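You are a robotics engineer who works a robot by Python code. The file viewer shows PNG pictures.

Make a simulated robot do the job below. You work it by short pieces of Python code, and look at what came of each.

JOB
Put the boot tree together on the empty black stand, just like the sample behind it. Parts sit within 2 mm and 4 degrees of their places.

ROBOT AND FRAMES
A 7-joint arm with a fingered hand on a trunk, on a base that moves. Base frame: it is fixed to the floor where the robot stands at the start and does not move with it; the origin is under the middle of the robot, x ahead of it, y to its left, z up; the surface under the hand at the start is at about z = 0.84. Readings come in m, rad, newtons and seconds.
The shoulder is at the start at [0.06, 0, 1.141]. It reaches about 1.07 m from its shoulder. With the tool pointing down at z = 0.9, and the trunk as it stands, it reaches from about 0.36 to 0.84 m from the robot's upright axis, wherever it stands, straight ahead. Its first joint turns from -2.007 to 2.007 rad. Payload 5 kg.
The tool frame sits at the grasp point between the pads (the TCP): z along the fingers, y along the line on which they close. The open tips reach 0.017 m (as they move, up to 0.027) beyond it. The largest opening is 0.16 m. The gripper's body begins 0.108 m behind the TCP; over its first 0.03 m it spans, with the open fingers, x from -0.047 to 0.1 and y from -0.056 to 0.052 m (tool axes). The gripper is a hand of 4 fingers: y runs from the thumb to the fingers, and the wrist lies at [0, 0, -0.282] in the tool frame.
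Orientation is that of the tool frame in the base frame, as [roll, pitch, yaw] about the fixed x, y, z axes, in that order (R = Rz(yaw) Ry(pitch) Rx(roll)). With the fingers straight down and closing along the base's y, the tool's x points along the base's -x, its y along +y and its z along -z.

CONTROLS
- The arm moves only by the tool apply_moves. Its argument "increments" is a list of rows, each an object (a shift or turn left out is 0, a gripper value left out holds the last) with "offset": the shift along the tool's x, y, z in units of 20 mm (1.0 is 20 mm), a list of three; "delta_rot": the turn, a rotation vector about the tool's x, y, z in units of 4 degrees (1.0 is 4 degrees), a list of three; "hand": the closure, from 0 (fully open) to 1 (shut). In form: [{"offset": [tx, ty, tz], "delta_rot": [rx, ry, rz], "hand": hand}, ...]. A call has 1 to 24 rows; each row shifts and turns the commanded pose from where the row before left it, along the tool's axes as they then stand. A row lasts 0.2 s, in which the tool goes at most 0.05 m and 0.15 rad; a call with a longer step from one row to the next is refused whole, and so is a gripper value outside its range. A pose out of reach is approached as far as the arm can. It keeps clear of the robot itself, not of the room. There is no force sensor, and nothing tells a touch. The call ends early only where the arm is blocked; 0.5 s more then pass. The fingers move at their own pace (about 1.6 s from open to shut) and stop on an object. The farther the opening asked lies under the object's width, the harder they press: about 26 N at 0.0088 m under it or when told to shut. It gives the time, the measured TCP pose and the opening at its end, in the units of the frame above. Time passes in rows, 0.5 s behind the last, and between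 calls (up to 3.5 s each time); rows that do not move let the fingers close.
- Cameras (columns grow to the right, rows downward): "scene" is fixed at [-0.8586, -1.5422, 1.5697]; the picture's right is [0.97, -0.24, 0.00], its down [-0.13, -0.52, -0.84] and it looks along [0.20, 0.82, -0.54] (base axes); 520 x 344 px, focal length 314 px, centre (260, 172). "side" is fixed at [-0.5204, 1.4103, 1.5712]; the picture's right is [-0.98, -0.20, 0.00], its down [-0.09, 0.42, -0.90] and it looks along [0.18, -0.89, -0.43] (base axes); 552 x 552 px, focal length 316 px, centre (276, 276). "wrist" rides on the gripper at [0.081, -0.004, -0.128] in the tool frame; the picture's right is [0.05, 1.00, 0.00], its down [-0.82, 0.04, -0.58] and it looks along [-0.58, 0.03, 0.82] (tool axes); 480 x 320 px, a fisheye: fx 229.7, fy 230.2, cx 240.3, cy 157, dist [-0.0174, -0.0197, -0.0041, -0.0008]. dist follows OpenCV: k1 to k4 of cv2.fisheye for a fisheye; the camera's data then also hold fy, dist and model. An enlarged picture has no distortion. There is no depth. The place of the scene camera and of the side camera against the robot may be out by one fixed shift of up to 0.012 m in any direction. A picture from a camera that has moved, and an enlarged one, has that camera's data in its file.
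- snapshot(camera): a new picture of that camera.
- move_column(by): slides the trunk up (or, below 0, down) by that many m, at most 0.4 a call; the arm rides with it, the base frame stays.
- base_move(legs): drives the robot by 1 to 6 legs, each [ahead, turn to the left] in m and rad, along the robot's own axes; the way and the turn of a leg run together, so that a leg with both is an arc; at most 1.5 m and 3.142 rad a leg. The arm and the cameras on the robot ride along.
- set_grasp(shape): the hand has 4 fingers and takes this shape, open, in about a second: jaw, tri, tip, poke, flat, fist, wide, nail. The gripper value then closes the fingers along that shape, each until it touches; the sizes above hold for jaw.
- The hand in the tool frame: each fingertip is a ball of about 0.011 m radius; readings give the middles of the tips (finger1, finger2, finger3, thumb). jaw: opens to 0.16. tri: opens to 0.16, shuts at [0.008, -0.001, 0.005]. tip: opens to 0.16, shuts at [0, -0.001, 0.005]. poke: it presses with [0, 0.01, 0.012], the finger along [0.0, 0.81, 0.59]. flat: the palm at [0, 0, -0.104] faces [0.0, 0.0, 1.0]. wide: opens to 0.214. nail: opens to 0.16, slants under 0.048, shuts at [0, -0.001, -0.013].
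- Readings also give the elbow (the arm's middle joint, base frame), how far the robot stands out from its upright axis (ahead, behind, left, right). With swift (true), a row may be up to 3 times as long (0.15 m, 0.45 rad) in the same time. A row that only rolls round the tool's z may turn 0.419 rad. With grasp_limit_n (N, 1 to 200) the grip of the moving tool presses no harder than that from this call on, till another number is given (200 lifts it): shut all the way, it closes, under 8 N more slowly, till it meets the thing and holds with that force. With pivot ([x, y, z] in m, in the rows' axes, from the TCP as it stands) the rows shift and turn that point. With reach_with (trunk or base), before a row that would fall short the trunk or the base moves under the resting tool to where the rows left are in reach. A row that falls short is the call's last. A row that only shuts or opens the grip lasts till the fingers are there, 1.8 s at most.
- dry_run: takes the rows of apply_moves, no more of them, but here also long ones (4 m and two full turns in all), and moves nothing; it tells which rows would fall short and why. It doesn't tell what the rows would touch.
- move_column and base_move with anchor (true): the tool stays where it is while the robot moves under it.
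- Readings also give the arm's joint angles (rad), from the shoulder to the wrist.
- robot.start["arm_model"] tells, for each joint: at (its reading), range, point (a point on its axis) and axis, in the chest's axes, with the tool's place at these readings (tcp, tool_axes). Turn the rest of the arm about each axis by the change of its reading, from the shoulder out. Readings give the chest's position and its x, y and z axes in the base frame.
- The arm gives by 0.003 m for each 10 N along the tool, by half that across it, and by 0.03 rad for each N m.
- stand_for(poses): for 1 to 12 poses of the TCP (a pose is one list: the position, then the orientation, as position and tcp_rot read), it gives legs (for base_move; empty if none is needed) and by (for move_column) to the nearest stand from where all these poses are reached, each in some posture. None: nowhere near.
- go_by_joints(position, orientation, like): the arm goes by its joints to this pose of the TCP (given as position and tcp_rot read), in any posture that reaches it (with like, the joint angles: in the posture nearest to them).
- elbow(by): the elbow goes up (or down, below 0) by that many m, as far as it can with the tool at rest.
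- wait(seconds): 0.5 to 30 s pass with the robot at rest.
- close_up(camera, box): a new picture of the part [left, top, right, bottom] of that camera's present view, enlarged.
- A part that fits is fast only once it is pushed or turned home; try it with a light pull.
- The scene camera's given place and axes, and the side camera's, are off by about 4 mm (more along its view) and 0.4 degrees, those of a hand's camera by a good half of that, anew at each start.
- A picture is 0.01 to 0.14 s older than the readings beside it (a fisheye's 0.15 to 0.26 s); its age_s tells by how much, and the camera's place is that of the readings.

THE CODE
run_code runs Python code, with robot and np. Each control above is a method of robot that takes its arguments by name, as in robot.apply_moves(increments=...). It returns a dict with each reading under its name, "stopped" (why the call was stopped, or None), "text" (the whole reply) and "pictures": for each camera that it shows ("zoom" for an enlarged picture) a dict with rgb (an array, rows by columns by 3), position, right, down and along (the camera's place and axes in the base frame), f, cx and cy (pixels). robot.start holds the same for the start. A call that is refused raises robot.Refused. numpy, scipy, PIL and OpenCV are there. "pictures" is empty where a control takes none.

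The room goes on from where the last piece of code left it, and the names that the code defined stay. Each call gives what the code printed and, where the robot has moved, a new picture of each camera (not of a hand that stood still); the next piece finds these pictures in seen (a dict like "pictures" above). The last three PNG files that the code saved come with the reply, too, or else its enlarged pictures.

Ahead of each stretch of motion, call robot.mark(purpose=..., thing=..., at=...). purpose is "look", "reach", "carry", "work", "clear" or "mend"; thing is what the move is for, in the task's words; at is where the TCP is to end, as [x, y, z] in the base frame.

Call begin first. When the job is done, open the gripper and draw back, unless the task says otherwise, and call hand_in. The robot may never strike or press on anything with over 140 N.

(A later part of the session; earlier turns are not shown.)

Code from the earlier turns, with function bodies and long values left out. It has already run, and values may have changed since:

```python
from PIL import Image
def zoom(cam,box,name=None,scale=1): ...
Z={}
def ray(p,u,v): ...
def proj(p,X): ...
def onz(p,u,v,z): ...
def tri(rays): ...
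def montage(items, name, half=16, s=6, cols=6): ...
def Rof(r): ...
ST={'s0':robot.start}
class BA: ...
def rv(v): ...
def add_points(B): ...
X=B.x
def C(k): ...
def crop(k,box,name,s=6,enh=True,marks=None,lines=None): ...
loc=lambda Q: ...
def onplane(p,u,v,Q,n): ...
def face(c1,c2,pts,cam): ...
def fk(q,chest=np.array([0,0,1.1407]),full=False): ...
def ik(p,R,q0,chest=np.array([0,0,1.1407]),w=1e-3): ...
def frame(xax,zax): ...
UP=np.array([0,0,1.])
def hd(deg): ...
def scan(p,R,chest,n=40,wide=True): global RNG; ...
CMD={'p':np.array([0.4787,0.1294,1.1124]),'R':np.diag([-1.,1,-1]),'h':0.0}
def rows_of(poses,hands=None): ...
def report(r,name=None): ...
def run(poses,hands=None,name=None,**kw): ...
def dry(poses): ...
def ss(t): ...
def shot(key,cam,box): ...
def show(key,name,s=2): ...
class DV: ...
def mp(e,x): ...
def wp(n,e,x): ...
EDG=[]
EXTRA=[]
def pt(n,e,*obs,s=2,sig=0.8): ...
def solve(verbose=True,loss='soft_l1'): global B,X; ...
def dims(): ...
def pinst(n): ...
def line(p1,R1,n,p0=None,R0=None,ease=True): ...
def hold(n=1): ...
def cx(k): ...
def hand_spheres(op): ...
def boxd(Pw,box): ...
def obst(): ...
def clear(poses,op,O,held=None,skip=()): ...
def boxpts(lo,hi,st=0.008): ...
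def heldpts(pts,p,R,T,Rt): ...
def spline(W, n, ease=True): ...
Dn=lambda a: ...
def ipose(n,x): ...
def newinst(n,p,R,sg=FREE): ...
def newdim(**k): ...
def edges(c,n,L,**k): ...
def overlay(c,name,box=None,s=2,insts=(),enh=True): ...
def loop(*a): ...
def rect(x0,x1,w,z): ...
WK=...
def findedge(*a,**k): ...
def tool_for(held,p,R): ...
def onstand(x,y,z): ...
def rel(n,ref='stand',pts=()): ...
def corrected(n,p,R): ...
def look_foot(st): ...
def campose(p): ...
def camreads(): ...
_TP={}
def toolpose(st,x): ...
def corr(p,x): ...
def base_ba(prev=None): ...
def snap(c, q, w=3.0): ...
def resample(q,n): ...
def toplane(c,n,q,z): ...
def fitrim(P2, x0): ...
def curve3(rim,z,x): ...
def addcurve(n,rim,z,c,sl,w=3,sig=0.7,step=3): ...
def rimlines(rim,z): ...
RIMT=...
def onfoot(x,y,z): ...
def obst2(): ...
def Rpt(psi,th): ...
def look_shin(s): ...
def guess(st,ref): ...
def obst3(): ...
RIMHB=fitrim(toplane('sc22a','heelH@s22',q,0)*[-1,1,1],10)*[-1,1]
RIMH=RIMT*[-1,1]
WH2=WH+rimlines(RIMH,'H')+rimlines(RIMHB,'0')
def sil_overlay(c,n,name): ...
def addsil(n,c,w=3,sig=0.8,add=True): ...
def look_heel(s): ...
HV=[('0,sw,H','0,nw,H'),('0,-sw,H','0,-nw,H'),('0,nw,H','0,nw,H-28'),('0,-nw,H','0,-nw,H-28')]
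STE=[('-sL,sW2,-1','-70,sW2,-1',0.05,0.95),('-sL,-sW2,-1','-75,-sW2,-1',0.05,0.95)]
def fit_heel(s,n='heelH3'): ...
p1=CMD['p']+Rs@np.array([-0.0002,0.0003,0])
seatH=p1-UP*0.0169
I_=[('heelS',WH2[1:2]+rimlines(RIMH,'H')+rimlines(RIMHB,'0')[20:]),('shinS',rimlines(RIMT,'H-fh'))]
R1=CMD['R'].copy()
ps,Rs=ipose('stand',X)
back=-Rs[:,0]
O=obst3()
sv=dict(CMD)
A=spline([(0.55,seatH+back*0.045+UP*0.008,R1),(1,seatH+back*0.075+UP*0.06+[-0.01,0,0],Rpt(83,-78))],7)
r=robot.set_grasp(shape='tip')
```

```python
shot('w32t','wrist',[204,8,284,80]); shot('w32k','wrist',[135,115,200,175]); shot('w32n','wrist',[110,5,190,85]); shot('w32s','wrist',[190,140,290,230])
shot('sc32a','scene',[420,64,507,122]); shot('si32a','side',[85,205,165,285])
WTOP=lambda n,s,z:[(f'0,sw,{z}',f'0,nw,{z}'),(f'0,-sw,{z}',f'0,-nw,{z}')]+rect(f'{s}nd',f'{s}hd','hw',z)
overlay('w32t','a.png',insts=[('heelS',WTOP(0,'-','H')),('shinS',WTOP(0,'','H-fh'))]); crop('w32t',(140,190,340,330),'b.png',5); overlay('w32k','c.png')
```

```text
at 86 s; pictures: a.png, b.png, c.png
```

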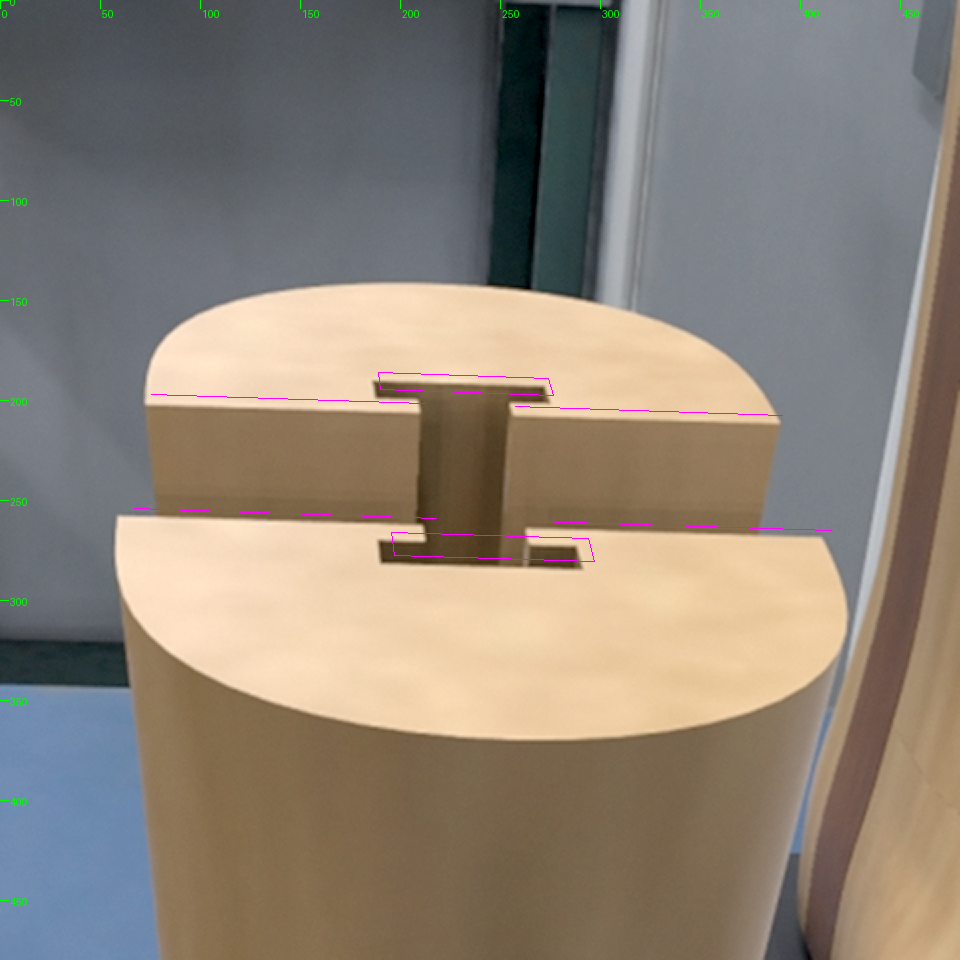

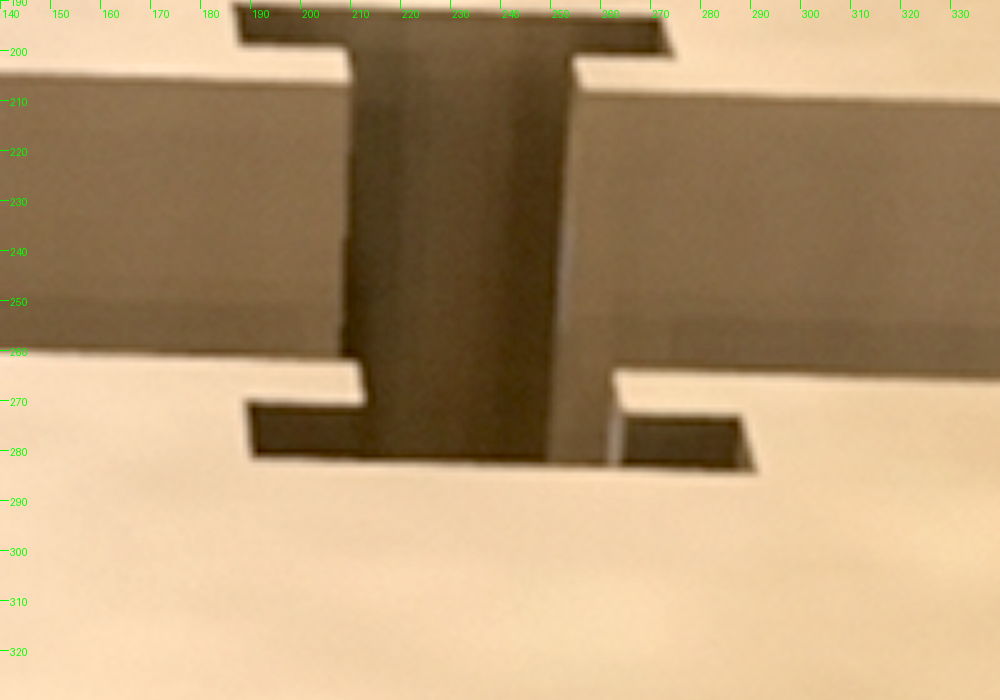

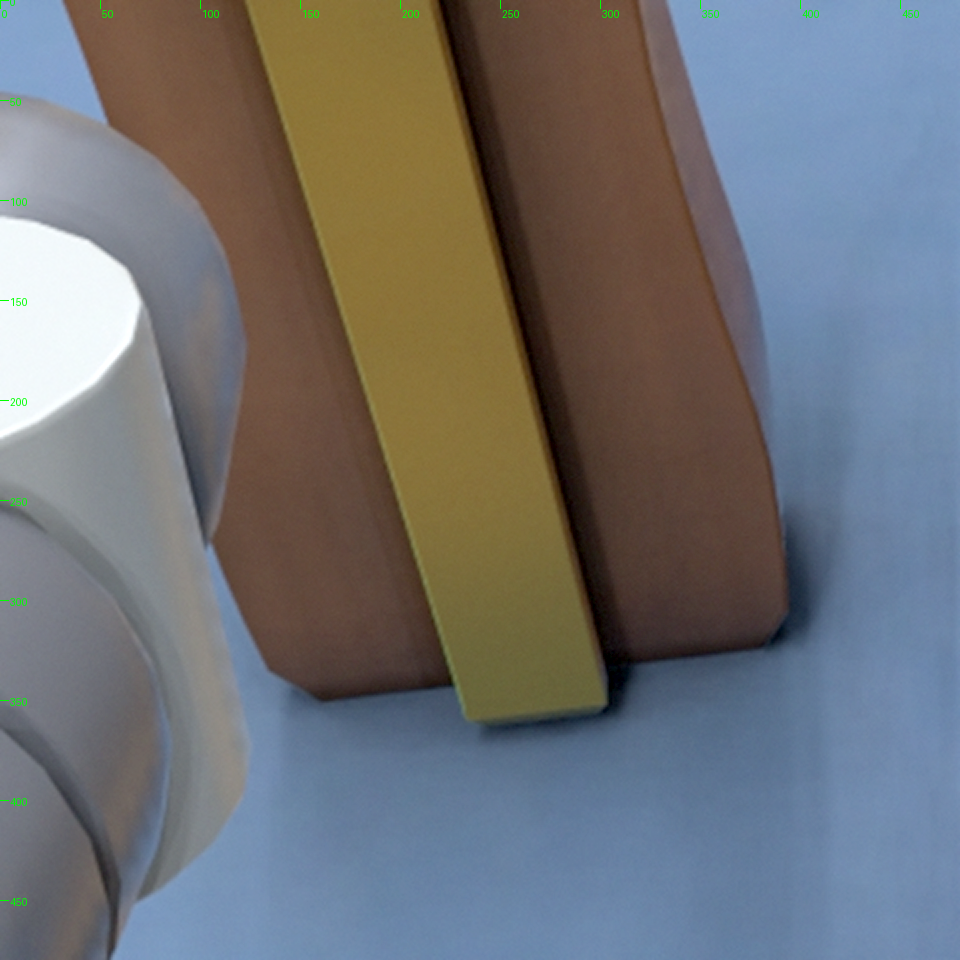

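```python
for e,u,v in [('hd,hw,H-fh',186.5,190.7),('hd,-hw,H-fh',272,193.8),('nd,hw,H-fh',187.8,198.8),('nd,-hw,H-fh',275.2,201.6),('0,nw,H-fh',210.4,207.2),('0,-nw,H-fh',256,208.3),('0,sw,H-fh',72.5,202),('0,-sw,H-fh',390.5,211.7)]: pt('shinS',e,('w32t',u,v),s=1,sig=0.7)
for e,u,v in [('-hd,hw,H',190.3,281.3),('-hd,-hw,H',291.5,284.3),('-nd,hw,H',189,270),('-nd,-hw,H',288,273.3),('0,nw,H',212,262),('0,-nw,H',262.5,263.5),('0,sw,H',58.7,257.5),('0,-sw,H',411.5,268.7)]: pt('heelS',e,('w32t',u,v),s=1,sig=0.7)
EXTRA.append(('heelS on stand',lambda x:np.r_[(ipose('heelS',x)[0][2]-ipose('stand',x)[0][2])/3e-4,(ipose('stand',x)[1].T@(wp('heelS','-23,0,0',x)-wp('stand','(px0+px1)/2,0,0',x)))[:2]/[5e-4,3e-4]]))
solve(False)
edges('w32t','heelS',WTOP(0,'-','H')[:2],w=2,sig=0.4); edges('w32t','shinS',WTOP(0,'','H-fh')[:2],w=2,sig=0.4)
addcurve('heelS',RIMH,'H','w32t',slice(3,78),w=3,sig=1.0); addcurve('shinS',RIMT,'H-fh','w32t',slice(3,78),w=3,sig=1.0)
edges('si32a','heelS',HV[:2],w=2,sig=0.4); addcurve('heelS',RIMH,'H','si32a',slice(5,70),w=2,sig=0.6)
edges('w32s','stand',STE,w=5,sig=0.8)
edges('w32n','key0',[('-kt,sw,H','-kt,12,H'),('-kt,-sw,H','-kt,-12,H'),('-kt-rd1,rw,H','-kt-rd1,rw,H-30')],w=5,sig=0.8)
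edges('w32k','key0',[('-kt-rd1,rw,5','-kt-rd1,rw,45'),('-kt,-11,0','-kt,-24,0'),('-kt,12,0','-kt,24,0')],w=5,add=False)
solve(); dims(); rel('heelS',pts=['0,0,H']); rel('shinS',pts=['0,0,H-fh']); rel('footS'); rel('heelS','shinS',['0,0,H'])
overlay('w32t','a.png',insts=[('heelS',WTOP(0,'-','H')),('shinS',WTOP(0,'','H-fh'))]); overlay('w32k','b.png',(130,250,420,400),3.6,insts=[('key0',WK+[('-kt,27,0','-kt,-27,0'),('-kt-rd1,rw,0','-kt-rd1,-rw,0'),('-kt-rd1,rw,3','-kt-rd1,-rw,3')])]); overlay('w32n','c.png',insts=[('key0',WK)])
```

```text
w32t heelS [(-0.0, 0.1, 0.1), (-0.2, 0.2, 0.09)]
w32t shinS [(0.4, -0.2, 0.08), (0.0, -0.2, 0.09)]
curve heelS H w32t 3 25 [-0.6 -0.3  0.4  0.9  1.3  0.9  1.1  1.1  0.9  0.7  0.4  0.3  0.3  0.2  0.1 -0.1 -0.3 -0.4 -0.3 -0.3 -0.3 -0.1  0.3 -0.  -0.3]
curve shinS H-fh w32t 3 25 [-0.  -0.1 -0.2 -0.3 -0.2 -0.2 -0.1 -0.1 -0.1 -0.5 -0.6 -0.6 -0.2 -0.3 -0.2 -0.2 -0.2 -0.2 -0.2 -0.4 -0.5 -0.6 -0.7 -0.4 -0.1]
si32a heelS [(0.2, 0.4, 0.19), (0.2, -0.0, 0.03)]
curve heelS H si32a 5 22 [ 0.2  0.3  0.3  0.5  0.4  0.4  0.5  0.5  0.4 -0.1  0.1  0.4  0.6  0.5  0.4  0.4  0.3  0.1  0.1 -0.2 -0.3 -0.2]
w32s stand [(-1.9, 0.6, 0.17), (-1.0, 0.7, 0.12)]
w32n key0 [(-1.7, 0.2, 0.15), (1.6, -0.2, 0.17), (-1.3, 0.2, 0.02)]
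w32k key0 [(1.1, 0.4, 0.03), (-5.0, 0.0, 0.0), (5.0, 0.0, 0.0)]
cost 286.0666294374968 n 1606 vars 367
  big prior pose s2 [-0.5  0.3 -1.1 -0.4 -0.3  3.3]
  big stand sL,sW,0 sc1 [ 0.6 -2.7]
  big heel0 0,sw,H w3 [-2.7 -0.6]
  big edge key0 -kt-rd1,-rw,H | -kt-rd1,-rw,H-50 w29k [-4.3 -4.4]
  big curve heelH@s22 H w22b 14 3.201980980102979
  big sil heelH3@s28 w28a 2.6948305430732815
sL=139.0(0.2), sW=49.2(0.2), sT=11.7(0.3), lx0=-12.4(0.4), lx1=42.2(0.4), lw=9.9(0.1), lh=13.3(0.3), c=1.4(0.1), px0=-110.4(0.4), px1=-96.5(0.4), pw=7.9(0.1), ph=15.2(0.4), fh=70.1(0.1), fw=27.0(0.1), fb=25.6(0.7), nw=4.3(0.0), nd=3.8(0.1), hw=8.3(0.0), hd=8.8(0.1), tx0=15.8(0.2), tx1=33.9(0.1), tw=8.9(0.0), th=12.8(0.1), H=189.9(0.2), sw=29.9(0.1), mx0=16.2(0.2), mx1=34.2(0.2), mw=9.1(0.1), bw=25.8(0.6), ox0=16.5(0.4), ox1=29.9(0.2), ow=8.0(0.1), kt=14.6(0.1), rw=8.2(0.1), rn=4.0(0.3), rd0=4.6(0.3), rd1=9.0(0.2), kx=-64.7(0.3), cz=3.0(0.1), cs=1.4(0.1), toex=171.3(0.5), toez=16.1(2.8), sW2=49.5(0.1), hb1=30.8(0.1), hb2=27.6(0.1)
heelS in stand mm [-80.71   0.21   0.36] deg [-0.13 -0.1   0.08] [array([-81.05,   0.63, 190.27])]
shinS in stand mm [-51.08  -0.75  70.14] deg [-0.03 -0.1   0.87] [array([-51.28,  -0.7 , 189.95])]
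footS in stand mm [-50.78  -0.64   0.1 ] deg [ 0.   -0.08  0.62] []
heelS in shinS mm [-29.73   1.44 -69.73] deg [-0.1  -0.01 -0.79] [array([-29.75,   1.78, 120.19])]
at 86 s; pictures: a.png, b.png, c.png
```

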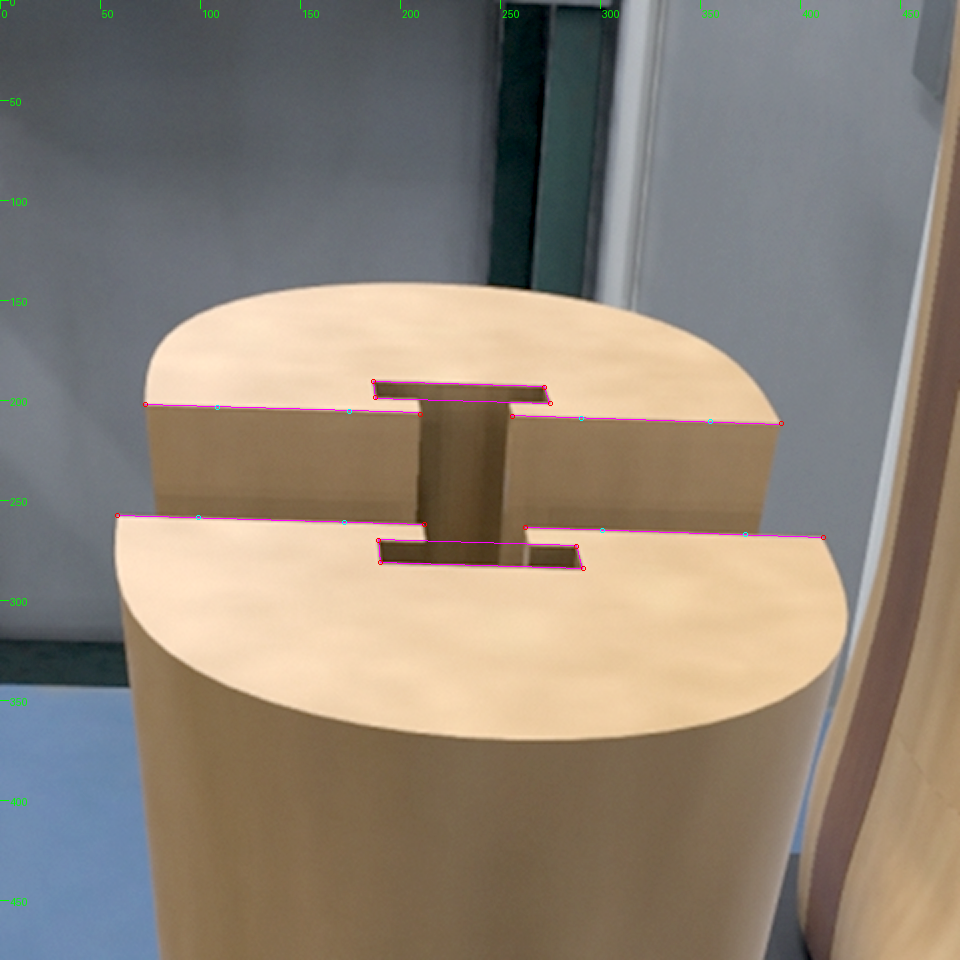

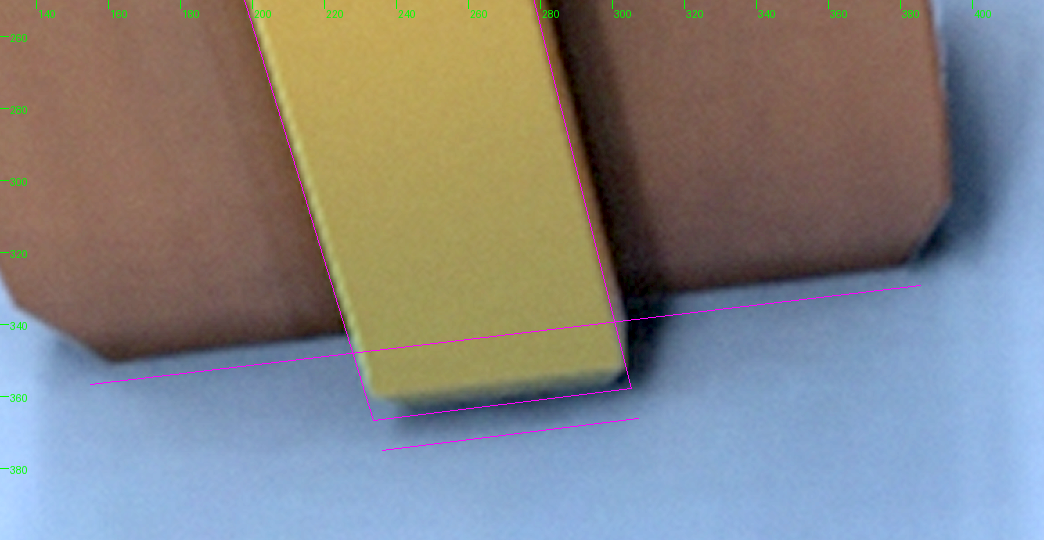

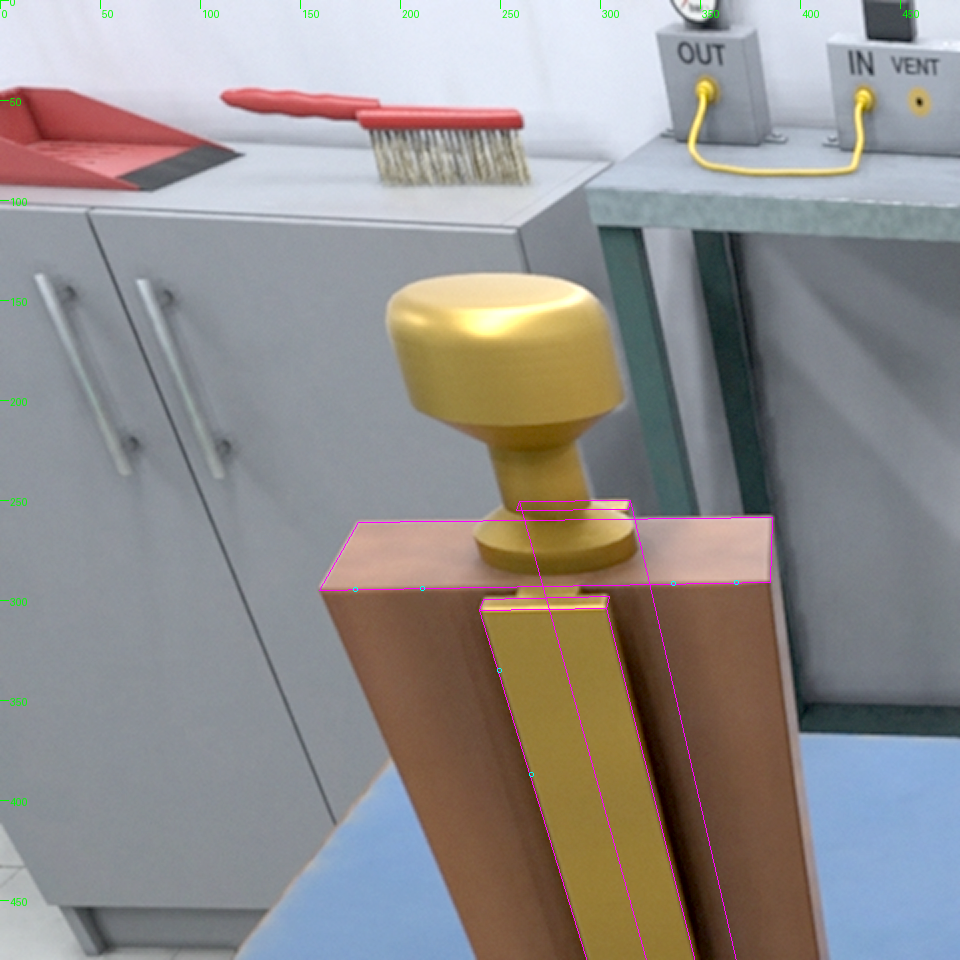

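```python
EDG[:]=[e for e in EDG if not(e[3]=='w29k' and e[1]=='-kt-rd1,-rw,H')]
_hs=hand_spheres
def hand_spheres(op):
    S=_hs(op); S=S[~((np.abs(np.abs(S[:,0])-0.03)<0.006)&(S[:,1]>0.03)&(S[:,2]>-0.11)&(S[:,3]<0.013))]; E=[]
    for x0 in(.03,-.03):
        for t in np.linspace(0,1,12): E.append([x0,0.035+0.085*t,-0.108+0.097*t,0.0135])
    return np.r_[S,E]
O=obst3(); del O['heel']; O['heelS']=[(*ipose('heelS',X),[-.042,-.03,.07],[0,.03,.19]),(*ipose('heelS',X),[-.047,-.032,0],[0,.032,.07])]
pk,Rk=ipose('key0',X); pinst('key0')
Rgk=frame(-Rk[:,0],-UP); pgk=pk+UP*0.1825; phk=pgk+UP*0.062
A=spline([(0.25,[0.665,-0.16,1.09],Rpt(48,-52)),(0.5,[0.63,-0.11,1.135],Rpt(5,-24)),(0.75,[0.60,-0.045,1.13],Rpt(-43,-4)),(0.92,phk+[0,-0.003,0.01],Rpt(-76,0)),(1,phk,Rgk)],24,ease=False)
clear(A[:3],0.16,O); clear(A+[(pgk,Rgk)],0.078,O)
print([round(float(np.linalg.norm(a['delta_rot'])*np.radians(4)),3) for a in rows_of(A)])
def gapframe():
    a=wp('heelS','-6.3,0,H',X); b=wp('shinS','6.3,0,H-fh',X); ax_=ipose('heelS',X)[1][:,0]+ipose('shinS',X)[1][:,0]; return (a+b)/2,frame(ax_,UP)@np.diag([1,1,1.])
pG,RG=gapframe(); RG=frame([RG[0,0],RG[1,0],0],UP); print(pG,RG[:,0])
Rin=frame(-RG[:,0],-UP)
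print(robot.dry_run(increments=rows_of(A[1::2]+[(pgk,Rgk),(pgk+UP*0.1,Rgk),(pgk+UP*0.22,Rgk),(pG+UP*0.197,Rin),(pG+UP*0.185,Rin),(pG+UP*0.09,Rin),(pG-UP*0.012,Rin)]))['text'])
q=np.array(ST['s32']['joint angles']); ch=np.array(ST['s32']['chest position'])
for i,(p,R) in enumerate(A+[(pgk,Rgk),(pgk+UP*0.22,Rgk),(pG+UP*0.185,Rin),(pG,Rin)]):
    q,e=ik(p,R,q,ch)
    if i%4==3 or i>23: print(i,q.round(2),round(e,4),fk(q,ch,full=True)[2][3].round(2))
```

```text
key0 [ 0.5911 -0.0165  0.8511] x [-0.1039  0.9946  0.    ] z [-0. -0.  1.] hdg x 95.96 z -110.90 sd [0.2 0.2 4.5 0.2 0.2 0.2]
hand-heelS 56@2
hand-key 8@24; hand-shinS 3@24; hand-heelS 26@3
[0.126, 0.126, 0.126, 0.126, 0.126, 0.126, 0.148, 0.148, 0.148, 0.148, 0.148, 0.148, 0.151, 0.151, 0.151, 0.151, 0.151, 0.151, 0.142, 0.142, 0.142, 0.142, 0.079, 0.073]
[ 0.6964 -0.0652  1.0534] [0.0427 0.9991 0.    ]
every row is in reach
fingertips at the last pose, as now bent (base frame): [[0.574, -0.09, 1.053], [0.606, -0.061, 1.035], [0.579, -0.03, 1.051], [0.785, -0.069, 1.036]]
3 [ 0.7   0.72  0.06  1.5   0.56  1.62 -1.07] 0.0 [ 0.28 -0.18  1.41]
7 [ 0.45  0.33 -0.11  1.83  0.68  1.07 -0.43] 0.0 [ 0.21 -0.07  1.5 ]
11 [ 0.04  0.16 -0.23  1.86  0.03  0.88  0.83] 0.0 [ 0.16 -0.01  1.52]
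15 [-0.16  0.22 -0.29  1.74 -0.29  1.19  1.58] 0.0 [0.18 0.01 1.52]
19 [-0.25  0.3  -0.35  1.66 -0.31  1.39  2.09] 0.0 [0.21 0.02 1.51]
23 [-0.3   0.33 -0.41  1.69 -0.24  1.36  2.51] 0.0 [0.22 0.03 1.5 ]
24 [-0.29  0.4  -0.39  1.77 -0.15  1.19  2.54] 0.0 [0.24 0.04 1.49]
25 [-0.29  0.27 -0.42  1.36 -0.48  1.86  2.33] 0.0 [0.2  0.02 1.51]
26 [-0.1   0.62 -0.41  0.88 -0.46  2.07  2.27] 0.0 [0.32 0.01 1.44]
27 [-0.14  0.65 -0.39  1.32 -0.17  1.45  2.51] 0.0 [0.32 0.02 1.43]
at 86 s; pictures: scene, wrist, side
```

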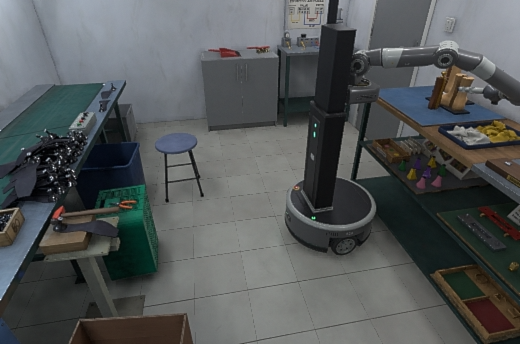

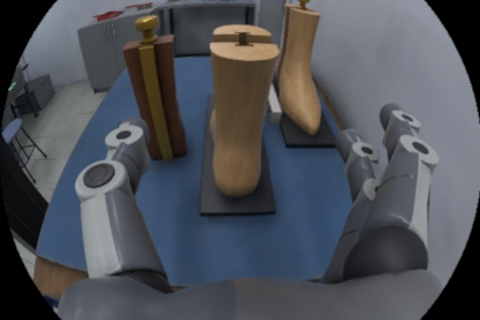

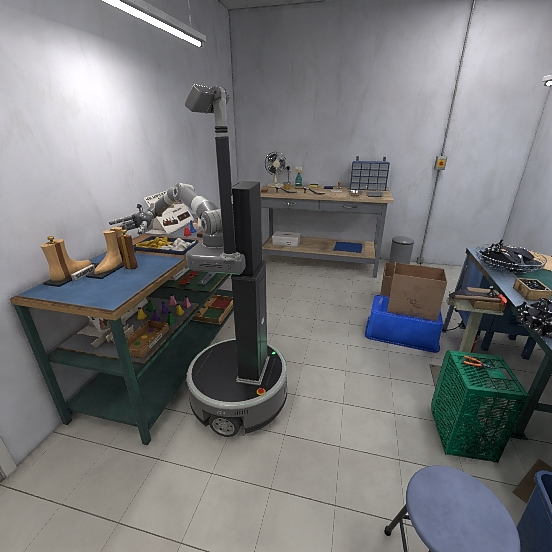

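```python
A=spline([(0.25,[0.665,-0.16,1.09],Rpt(46,-51)),(0.5,[0.63,-0.11,1.135],Rpt(4,-24)),(0.75,[0.60,-0.045,1.13],Rpt(-42.5,-4)),(0.92,phk+[0,-0.003,0.01],Rpt(-75,0)),(1,phk,Rgk)],24,ease=False)
print(max(np.linalg.norm(a['delta_rot'])*np.radians(4) for a in rows_of(A)))
robot.mark(purpose='reach',thing='key of the boot tree',at=[float(a) for a in pgk])
r=run(A,[0.55]*24,'s33'); X['pose s33']=np.zeros(6)
```

```text
0.14660323017291643
t 91.3 stopped None pos [0.5905, -0.0157, 1.0947] meas-cmd mm [-0.6  0.8 -0.9] mrad [ 2.3 -2.4 -6.3] open 0.0724
 q [-0.311, 0.332, -0.422, 1.674, -0.241, 1.379, 2.501] elbow [0.2147, 0.0302, 1.4939] chest [0.0002, 0.0009, 1.1411]
 tips [[0.0299, 0.1201, -0.0121], [-0.0008, 0.0473, 0.0063], [-0.0296, 0.1252, -0.0155], [0.0005, -0.0487, 0.0048]]
 fk-cmd [ 0.2  2.  -0.7] [ 4.1 -0.7 -4.4]
at 91 s; pictures: scene, wrist, side
```

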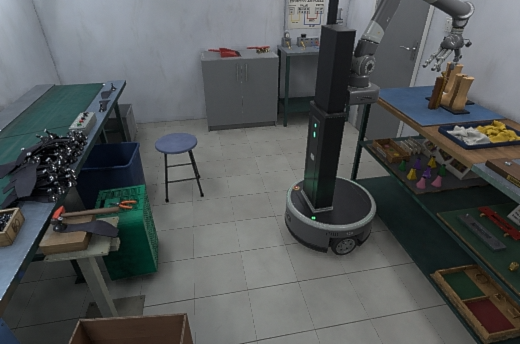

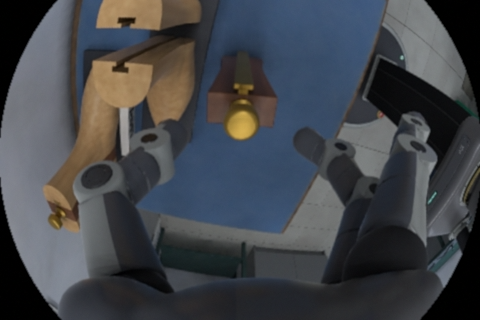

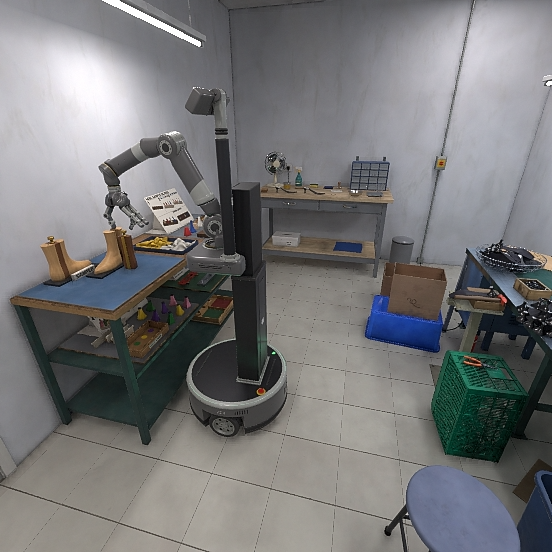

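```python
shot('w33a','wrist',[170,70,310,230]); shot('w33b','wrist',[50,70,170,190]); shot('sc33a','scene',[410,45,497,103]); shot('si33a','side',[85,195,165,275])
overlay('w33a','a.png',insts=[('key0',WK)]); overlay('w33b','b.png',insts=[('heelS',WTOP(0,'-','H')),('shinS',WTOP(0,'','H-fh'))]); show('si33a','c.png')
```

```text
at 91 s; pictures: a.png, b.png, c.png
```

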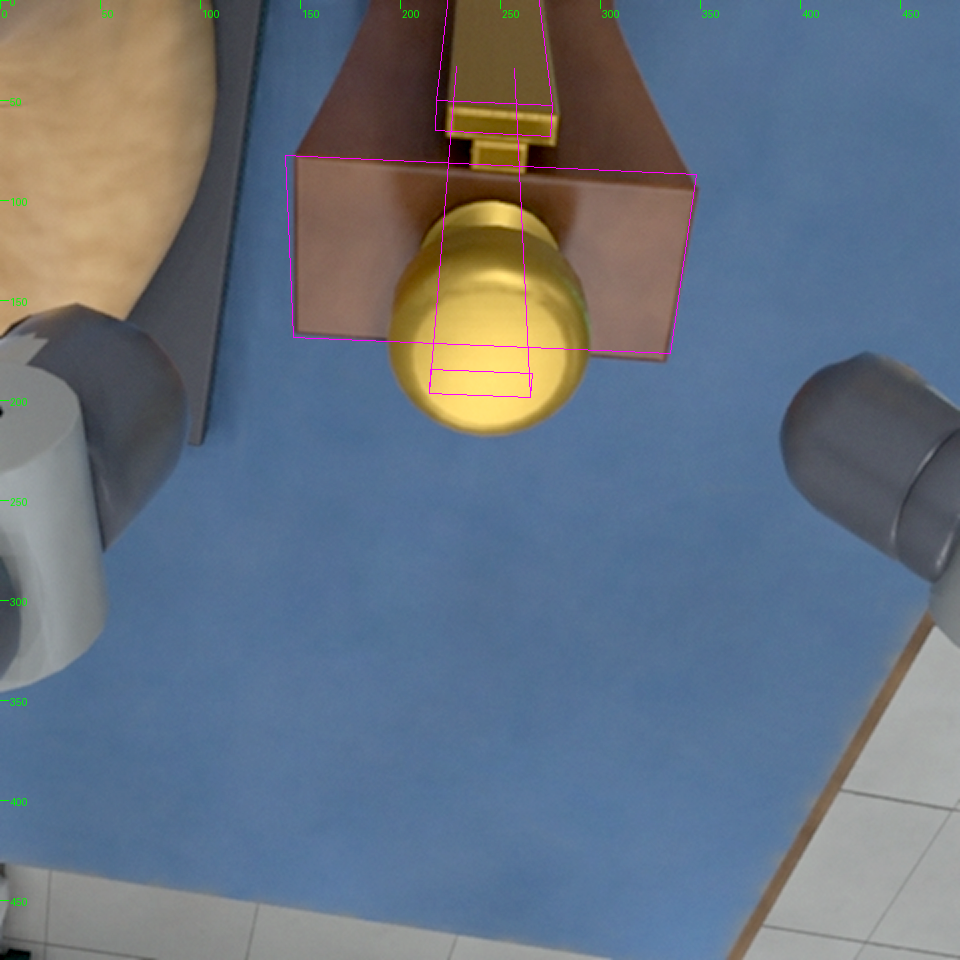

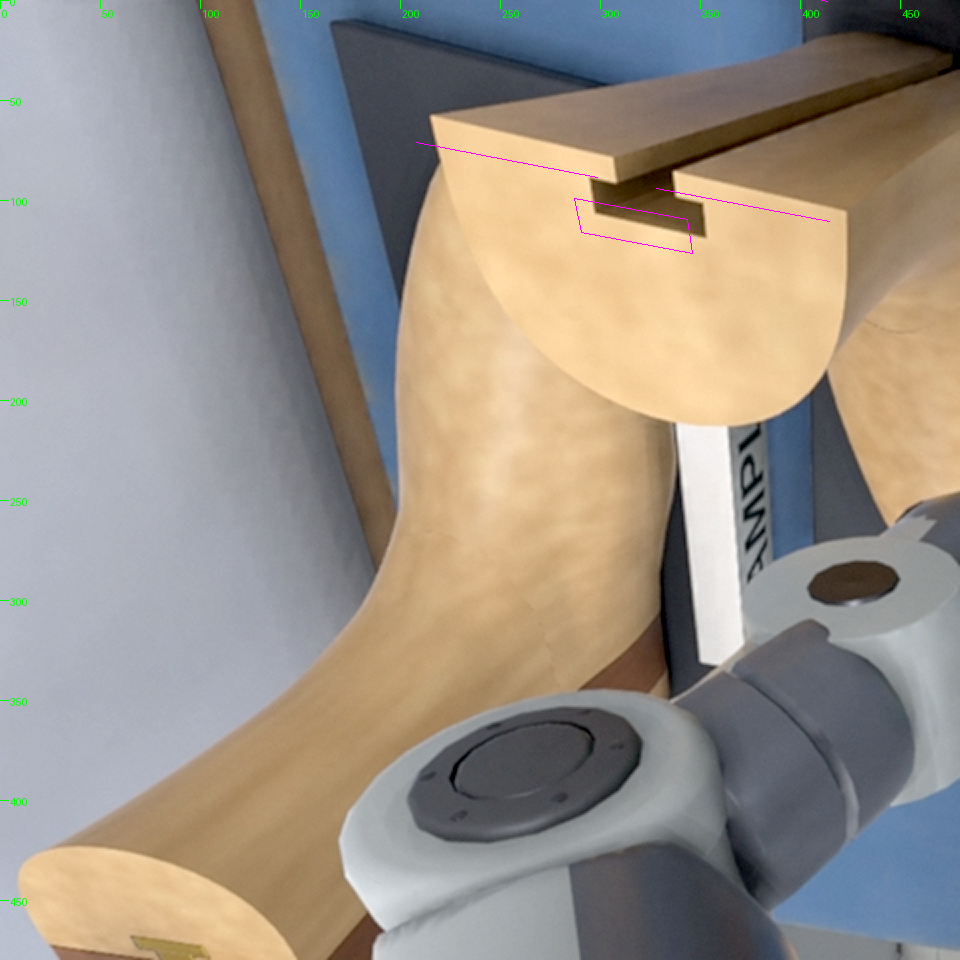

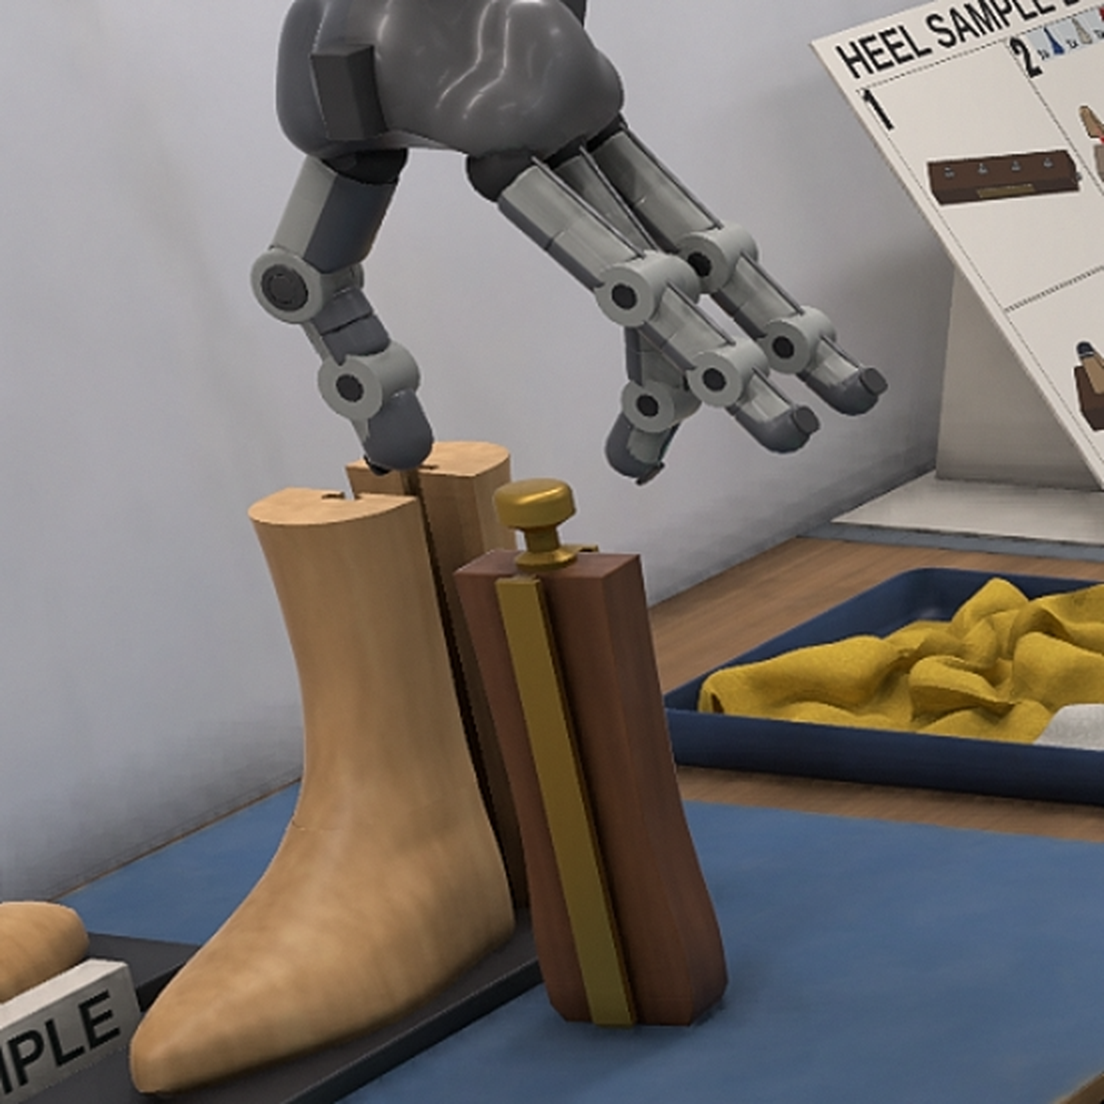

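```python
def rest(name):
    r=robot.wait(seconds=0.5); report(r,name); _TP.pop(name,None); X['pose '+name]=np.zeros(6); return r
for k in ['w33a','w33b']: del Z[k]
rest('s34')
shot('w34a','wrist',[190,40,295,145]); shot('w34b','wrist',[75,0,185,115]); shot('w34c','wrist',[180,180,300,300])
overlay('w34a','a.png',insts=[('key0',WK)]); overlay('w34b','b.png',insts=[('heelS',WTOP(0,'-','H')),('shinS',WTOP(0,'','H-fh'))])
```

```text
t 91.8 stopped None pos [0.5904, -0.0158, 1.0949] meas-cmd mm [-0.7  0.7 -0.7] mrad [ 1.6 -5.5 -5.3] open 0.0724
 q [-0.311, 0.332, -0.422, 1.674, -0.243, 1.379, 2.499] elbow [0.2147, 0.0302, 1.4939] chest [0.0001, 0.0008, 1.1411]
 tips [[0.0299, 0.1201, -0.0121], [-0.0008, 0.0473, 0.0063], [-0.0296, 0.1252, -0.0155], [0.0005, -0.0487, 0.0048]]
 fk-cmd [ 0.1  1.4 -0.7] [ 2.3 -0.4 -1.6]
at 92 s; pictures: scene, wrist, side, a.png, b.png
```

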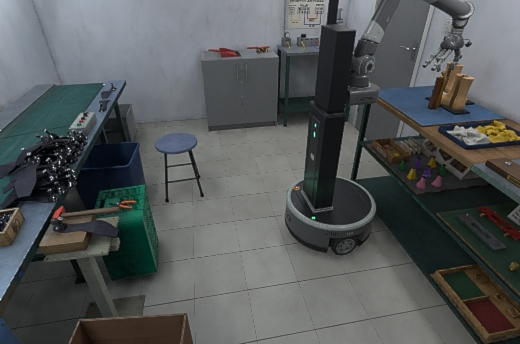

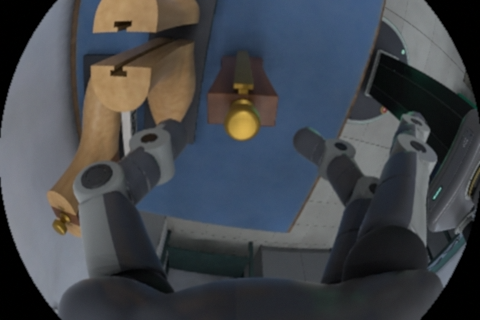

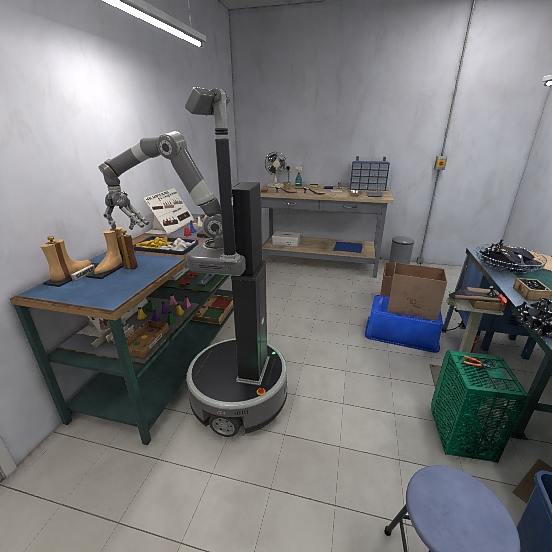

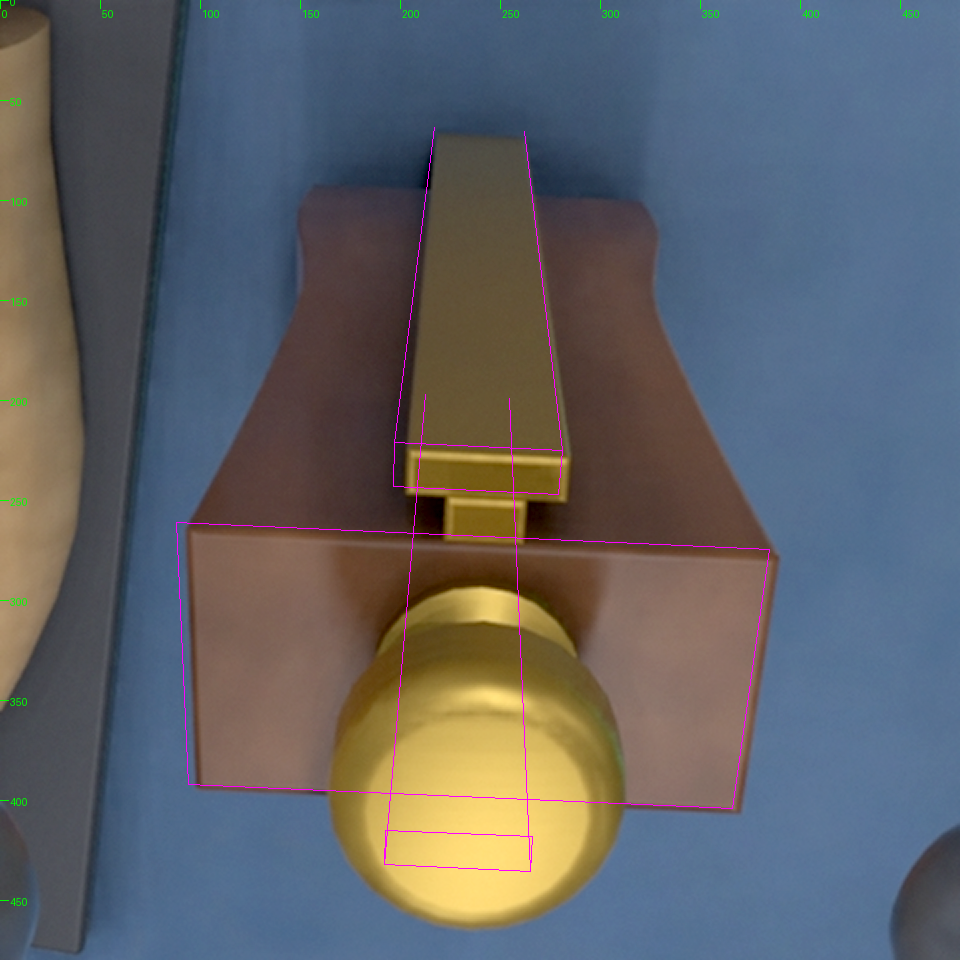

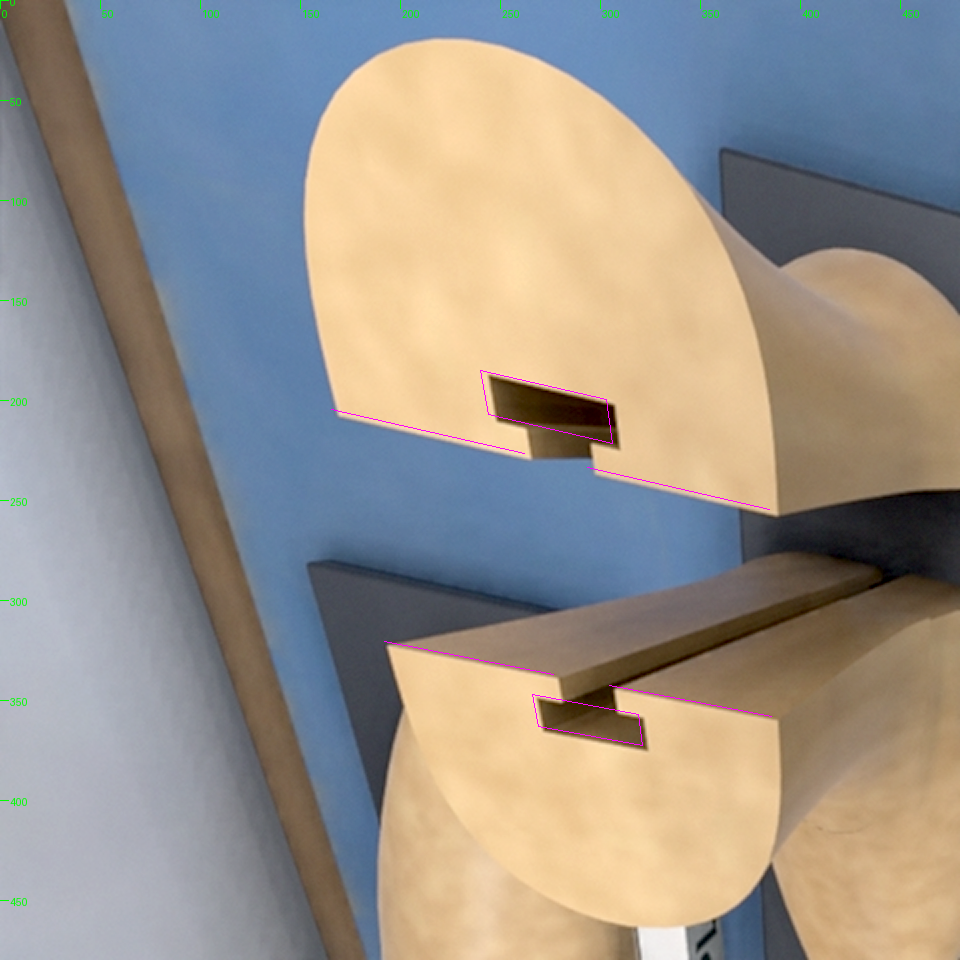

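```python
import inspect
print(ST['s34']['text'] if 'text' in ST['s34'] else ST['s34'])
overlay('w34a','a.png',insts=[('key0',WK)])
overlay('w34b','b.png',insts=[('heelS',WTOP(0,'-','H')),('shinS',WTOP(0,'','H-fh'))])
Image.fromarray(seen['wrist']['rgb']).resize((960,640),Image.LANCZOS).save('c.png') if 'wrist' in seen else None
```

```text
t: 91.8
position: [0.5904, -0.0158, 1.0949]
tcp_rot: [-3.136, 0.001, -1.472]
opening: 0.0724
shape: tip
fingertips: [[0.0299, 0.1201, -0.0121], [-0.0008, 0.0473, 0.0063], [-0.0296, 0.1252, -0.0155], [0.0005, -0.0487, 0.0048]]
joint angles: [-0.311, 0.332, -0.422, 1.674, -0.243, 1.379, 2.499]
elbow: [0.2147, 0.0302, 1.4939]
trunk travel left (down, up): [-0.75, 0.24]
robot x, y, heading: [0.0014, 0.002, 0.003]
stands out: [0.684, 0.302, 0.345, 0.345]
chest position: [0.0001, 0.0008, 1.1411]
chest axes: [[1.0, 0.0, -0.0001], [0.0, 1.0, 0.0], [0.0001, 0.0, 1.0]]
at 92 s; pictures: a.png, b.png, c.png
```

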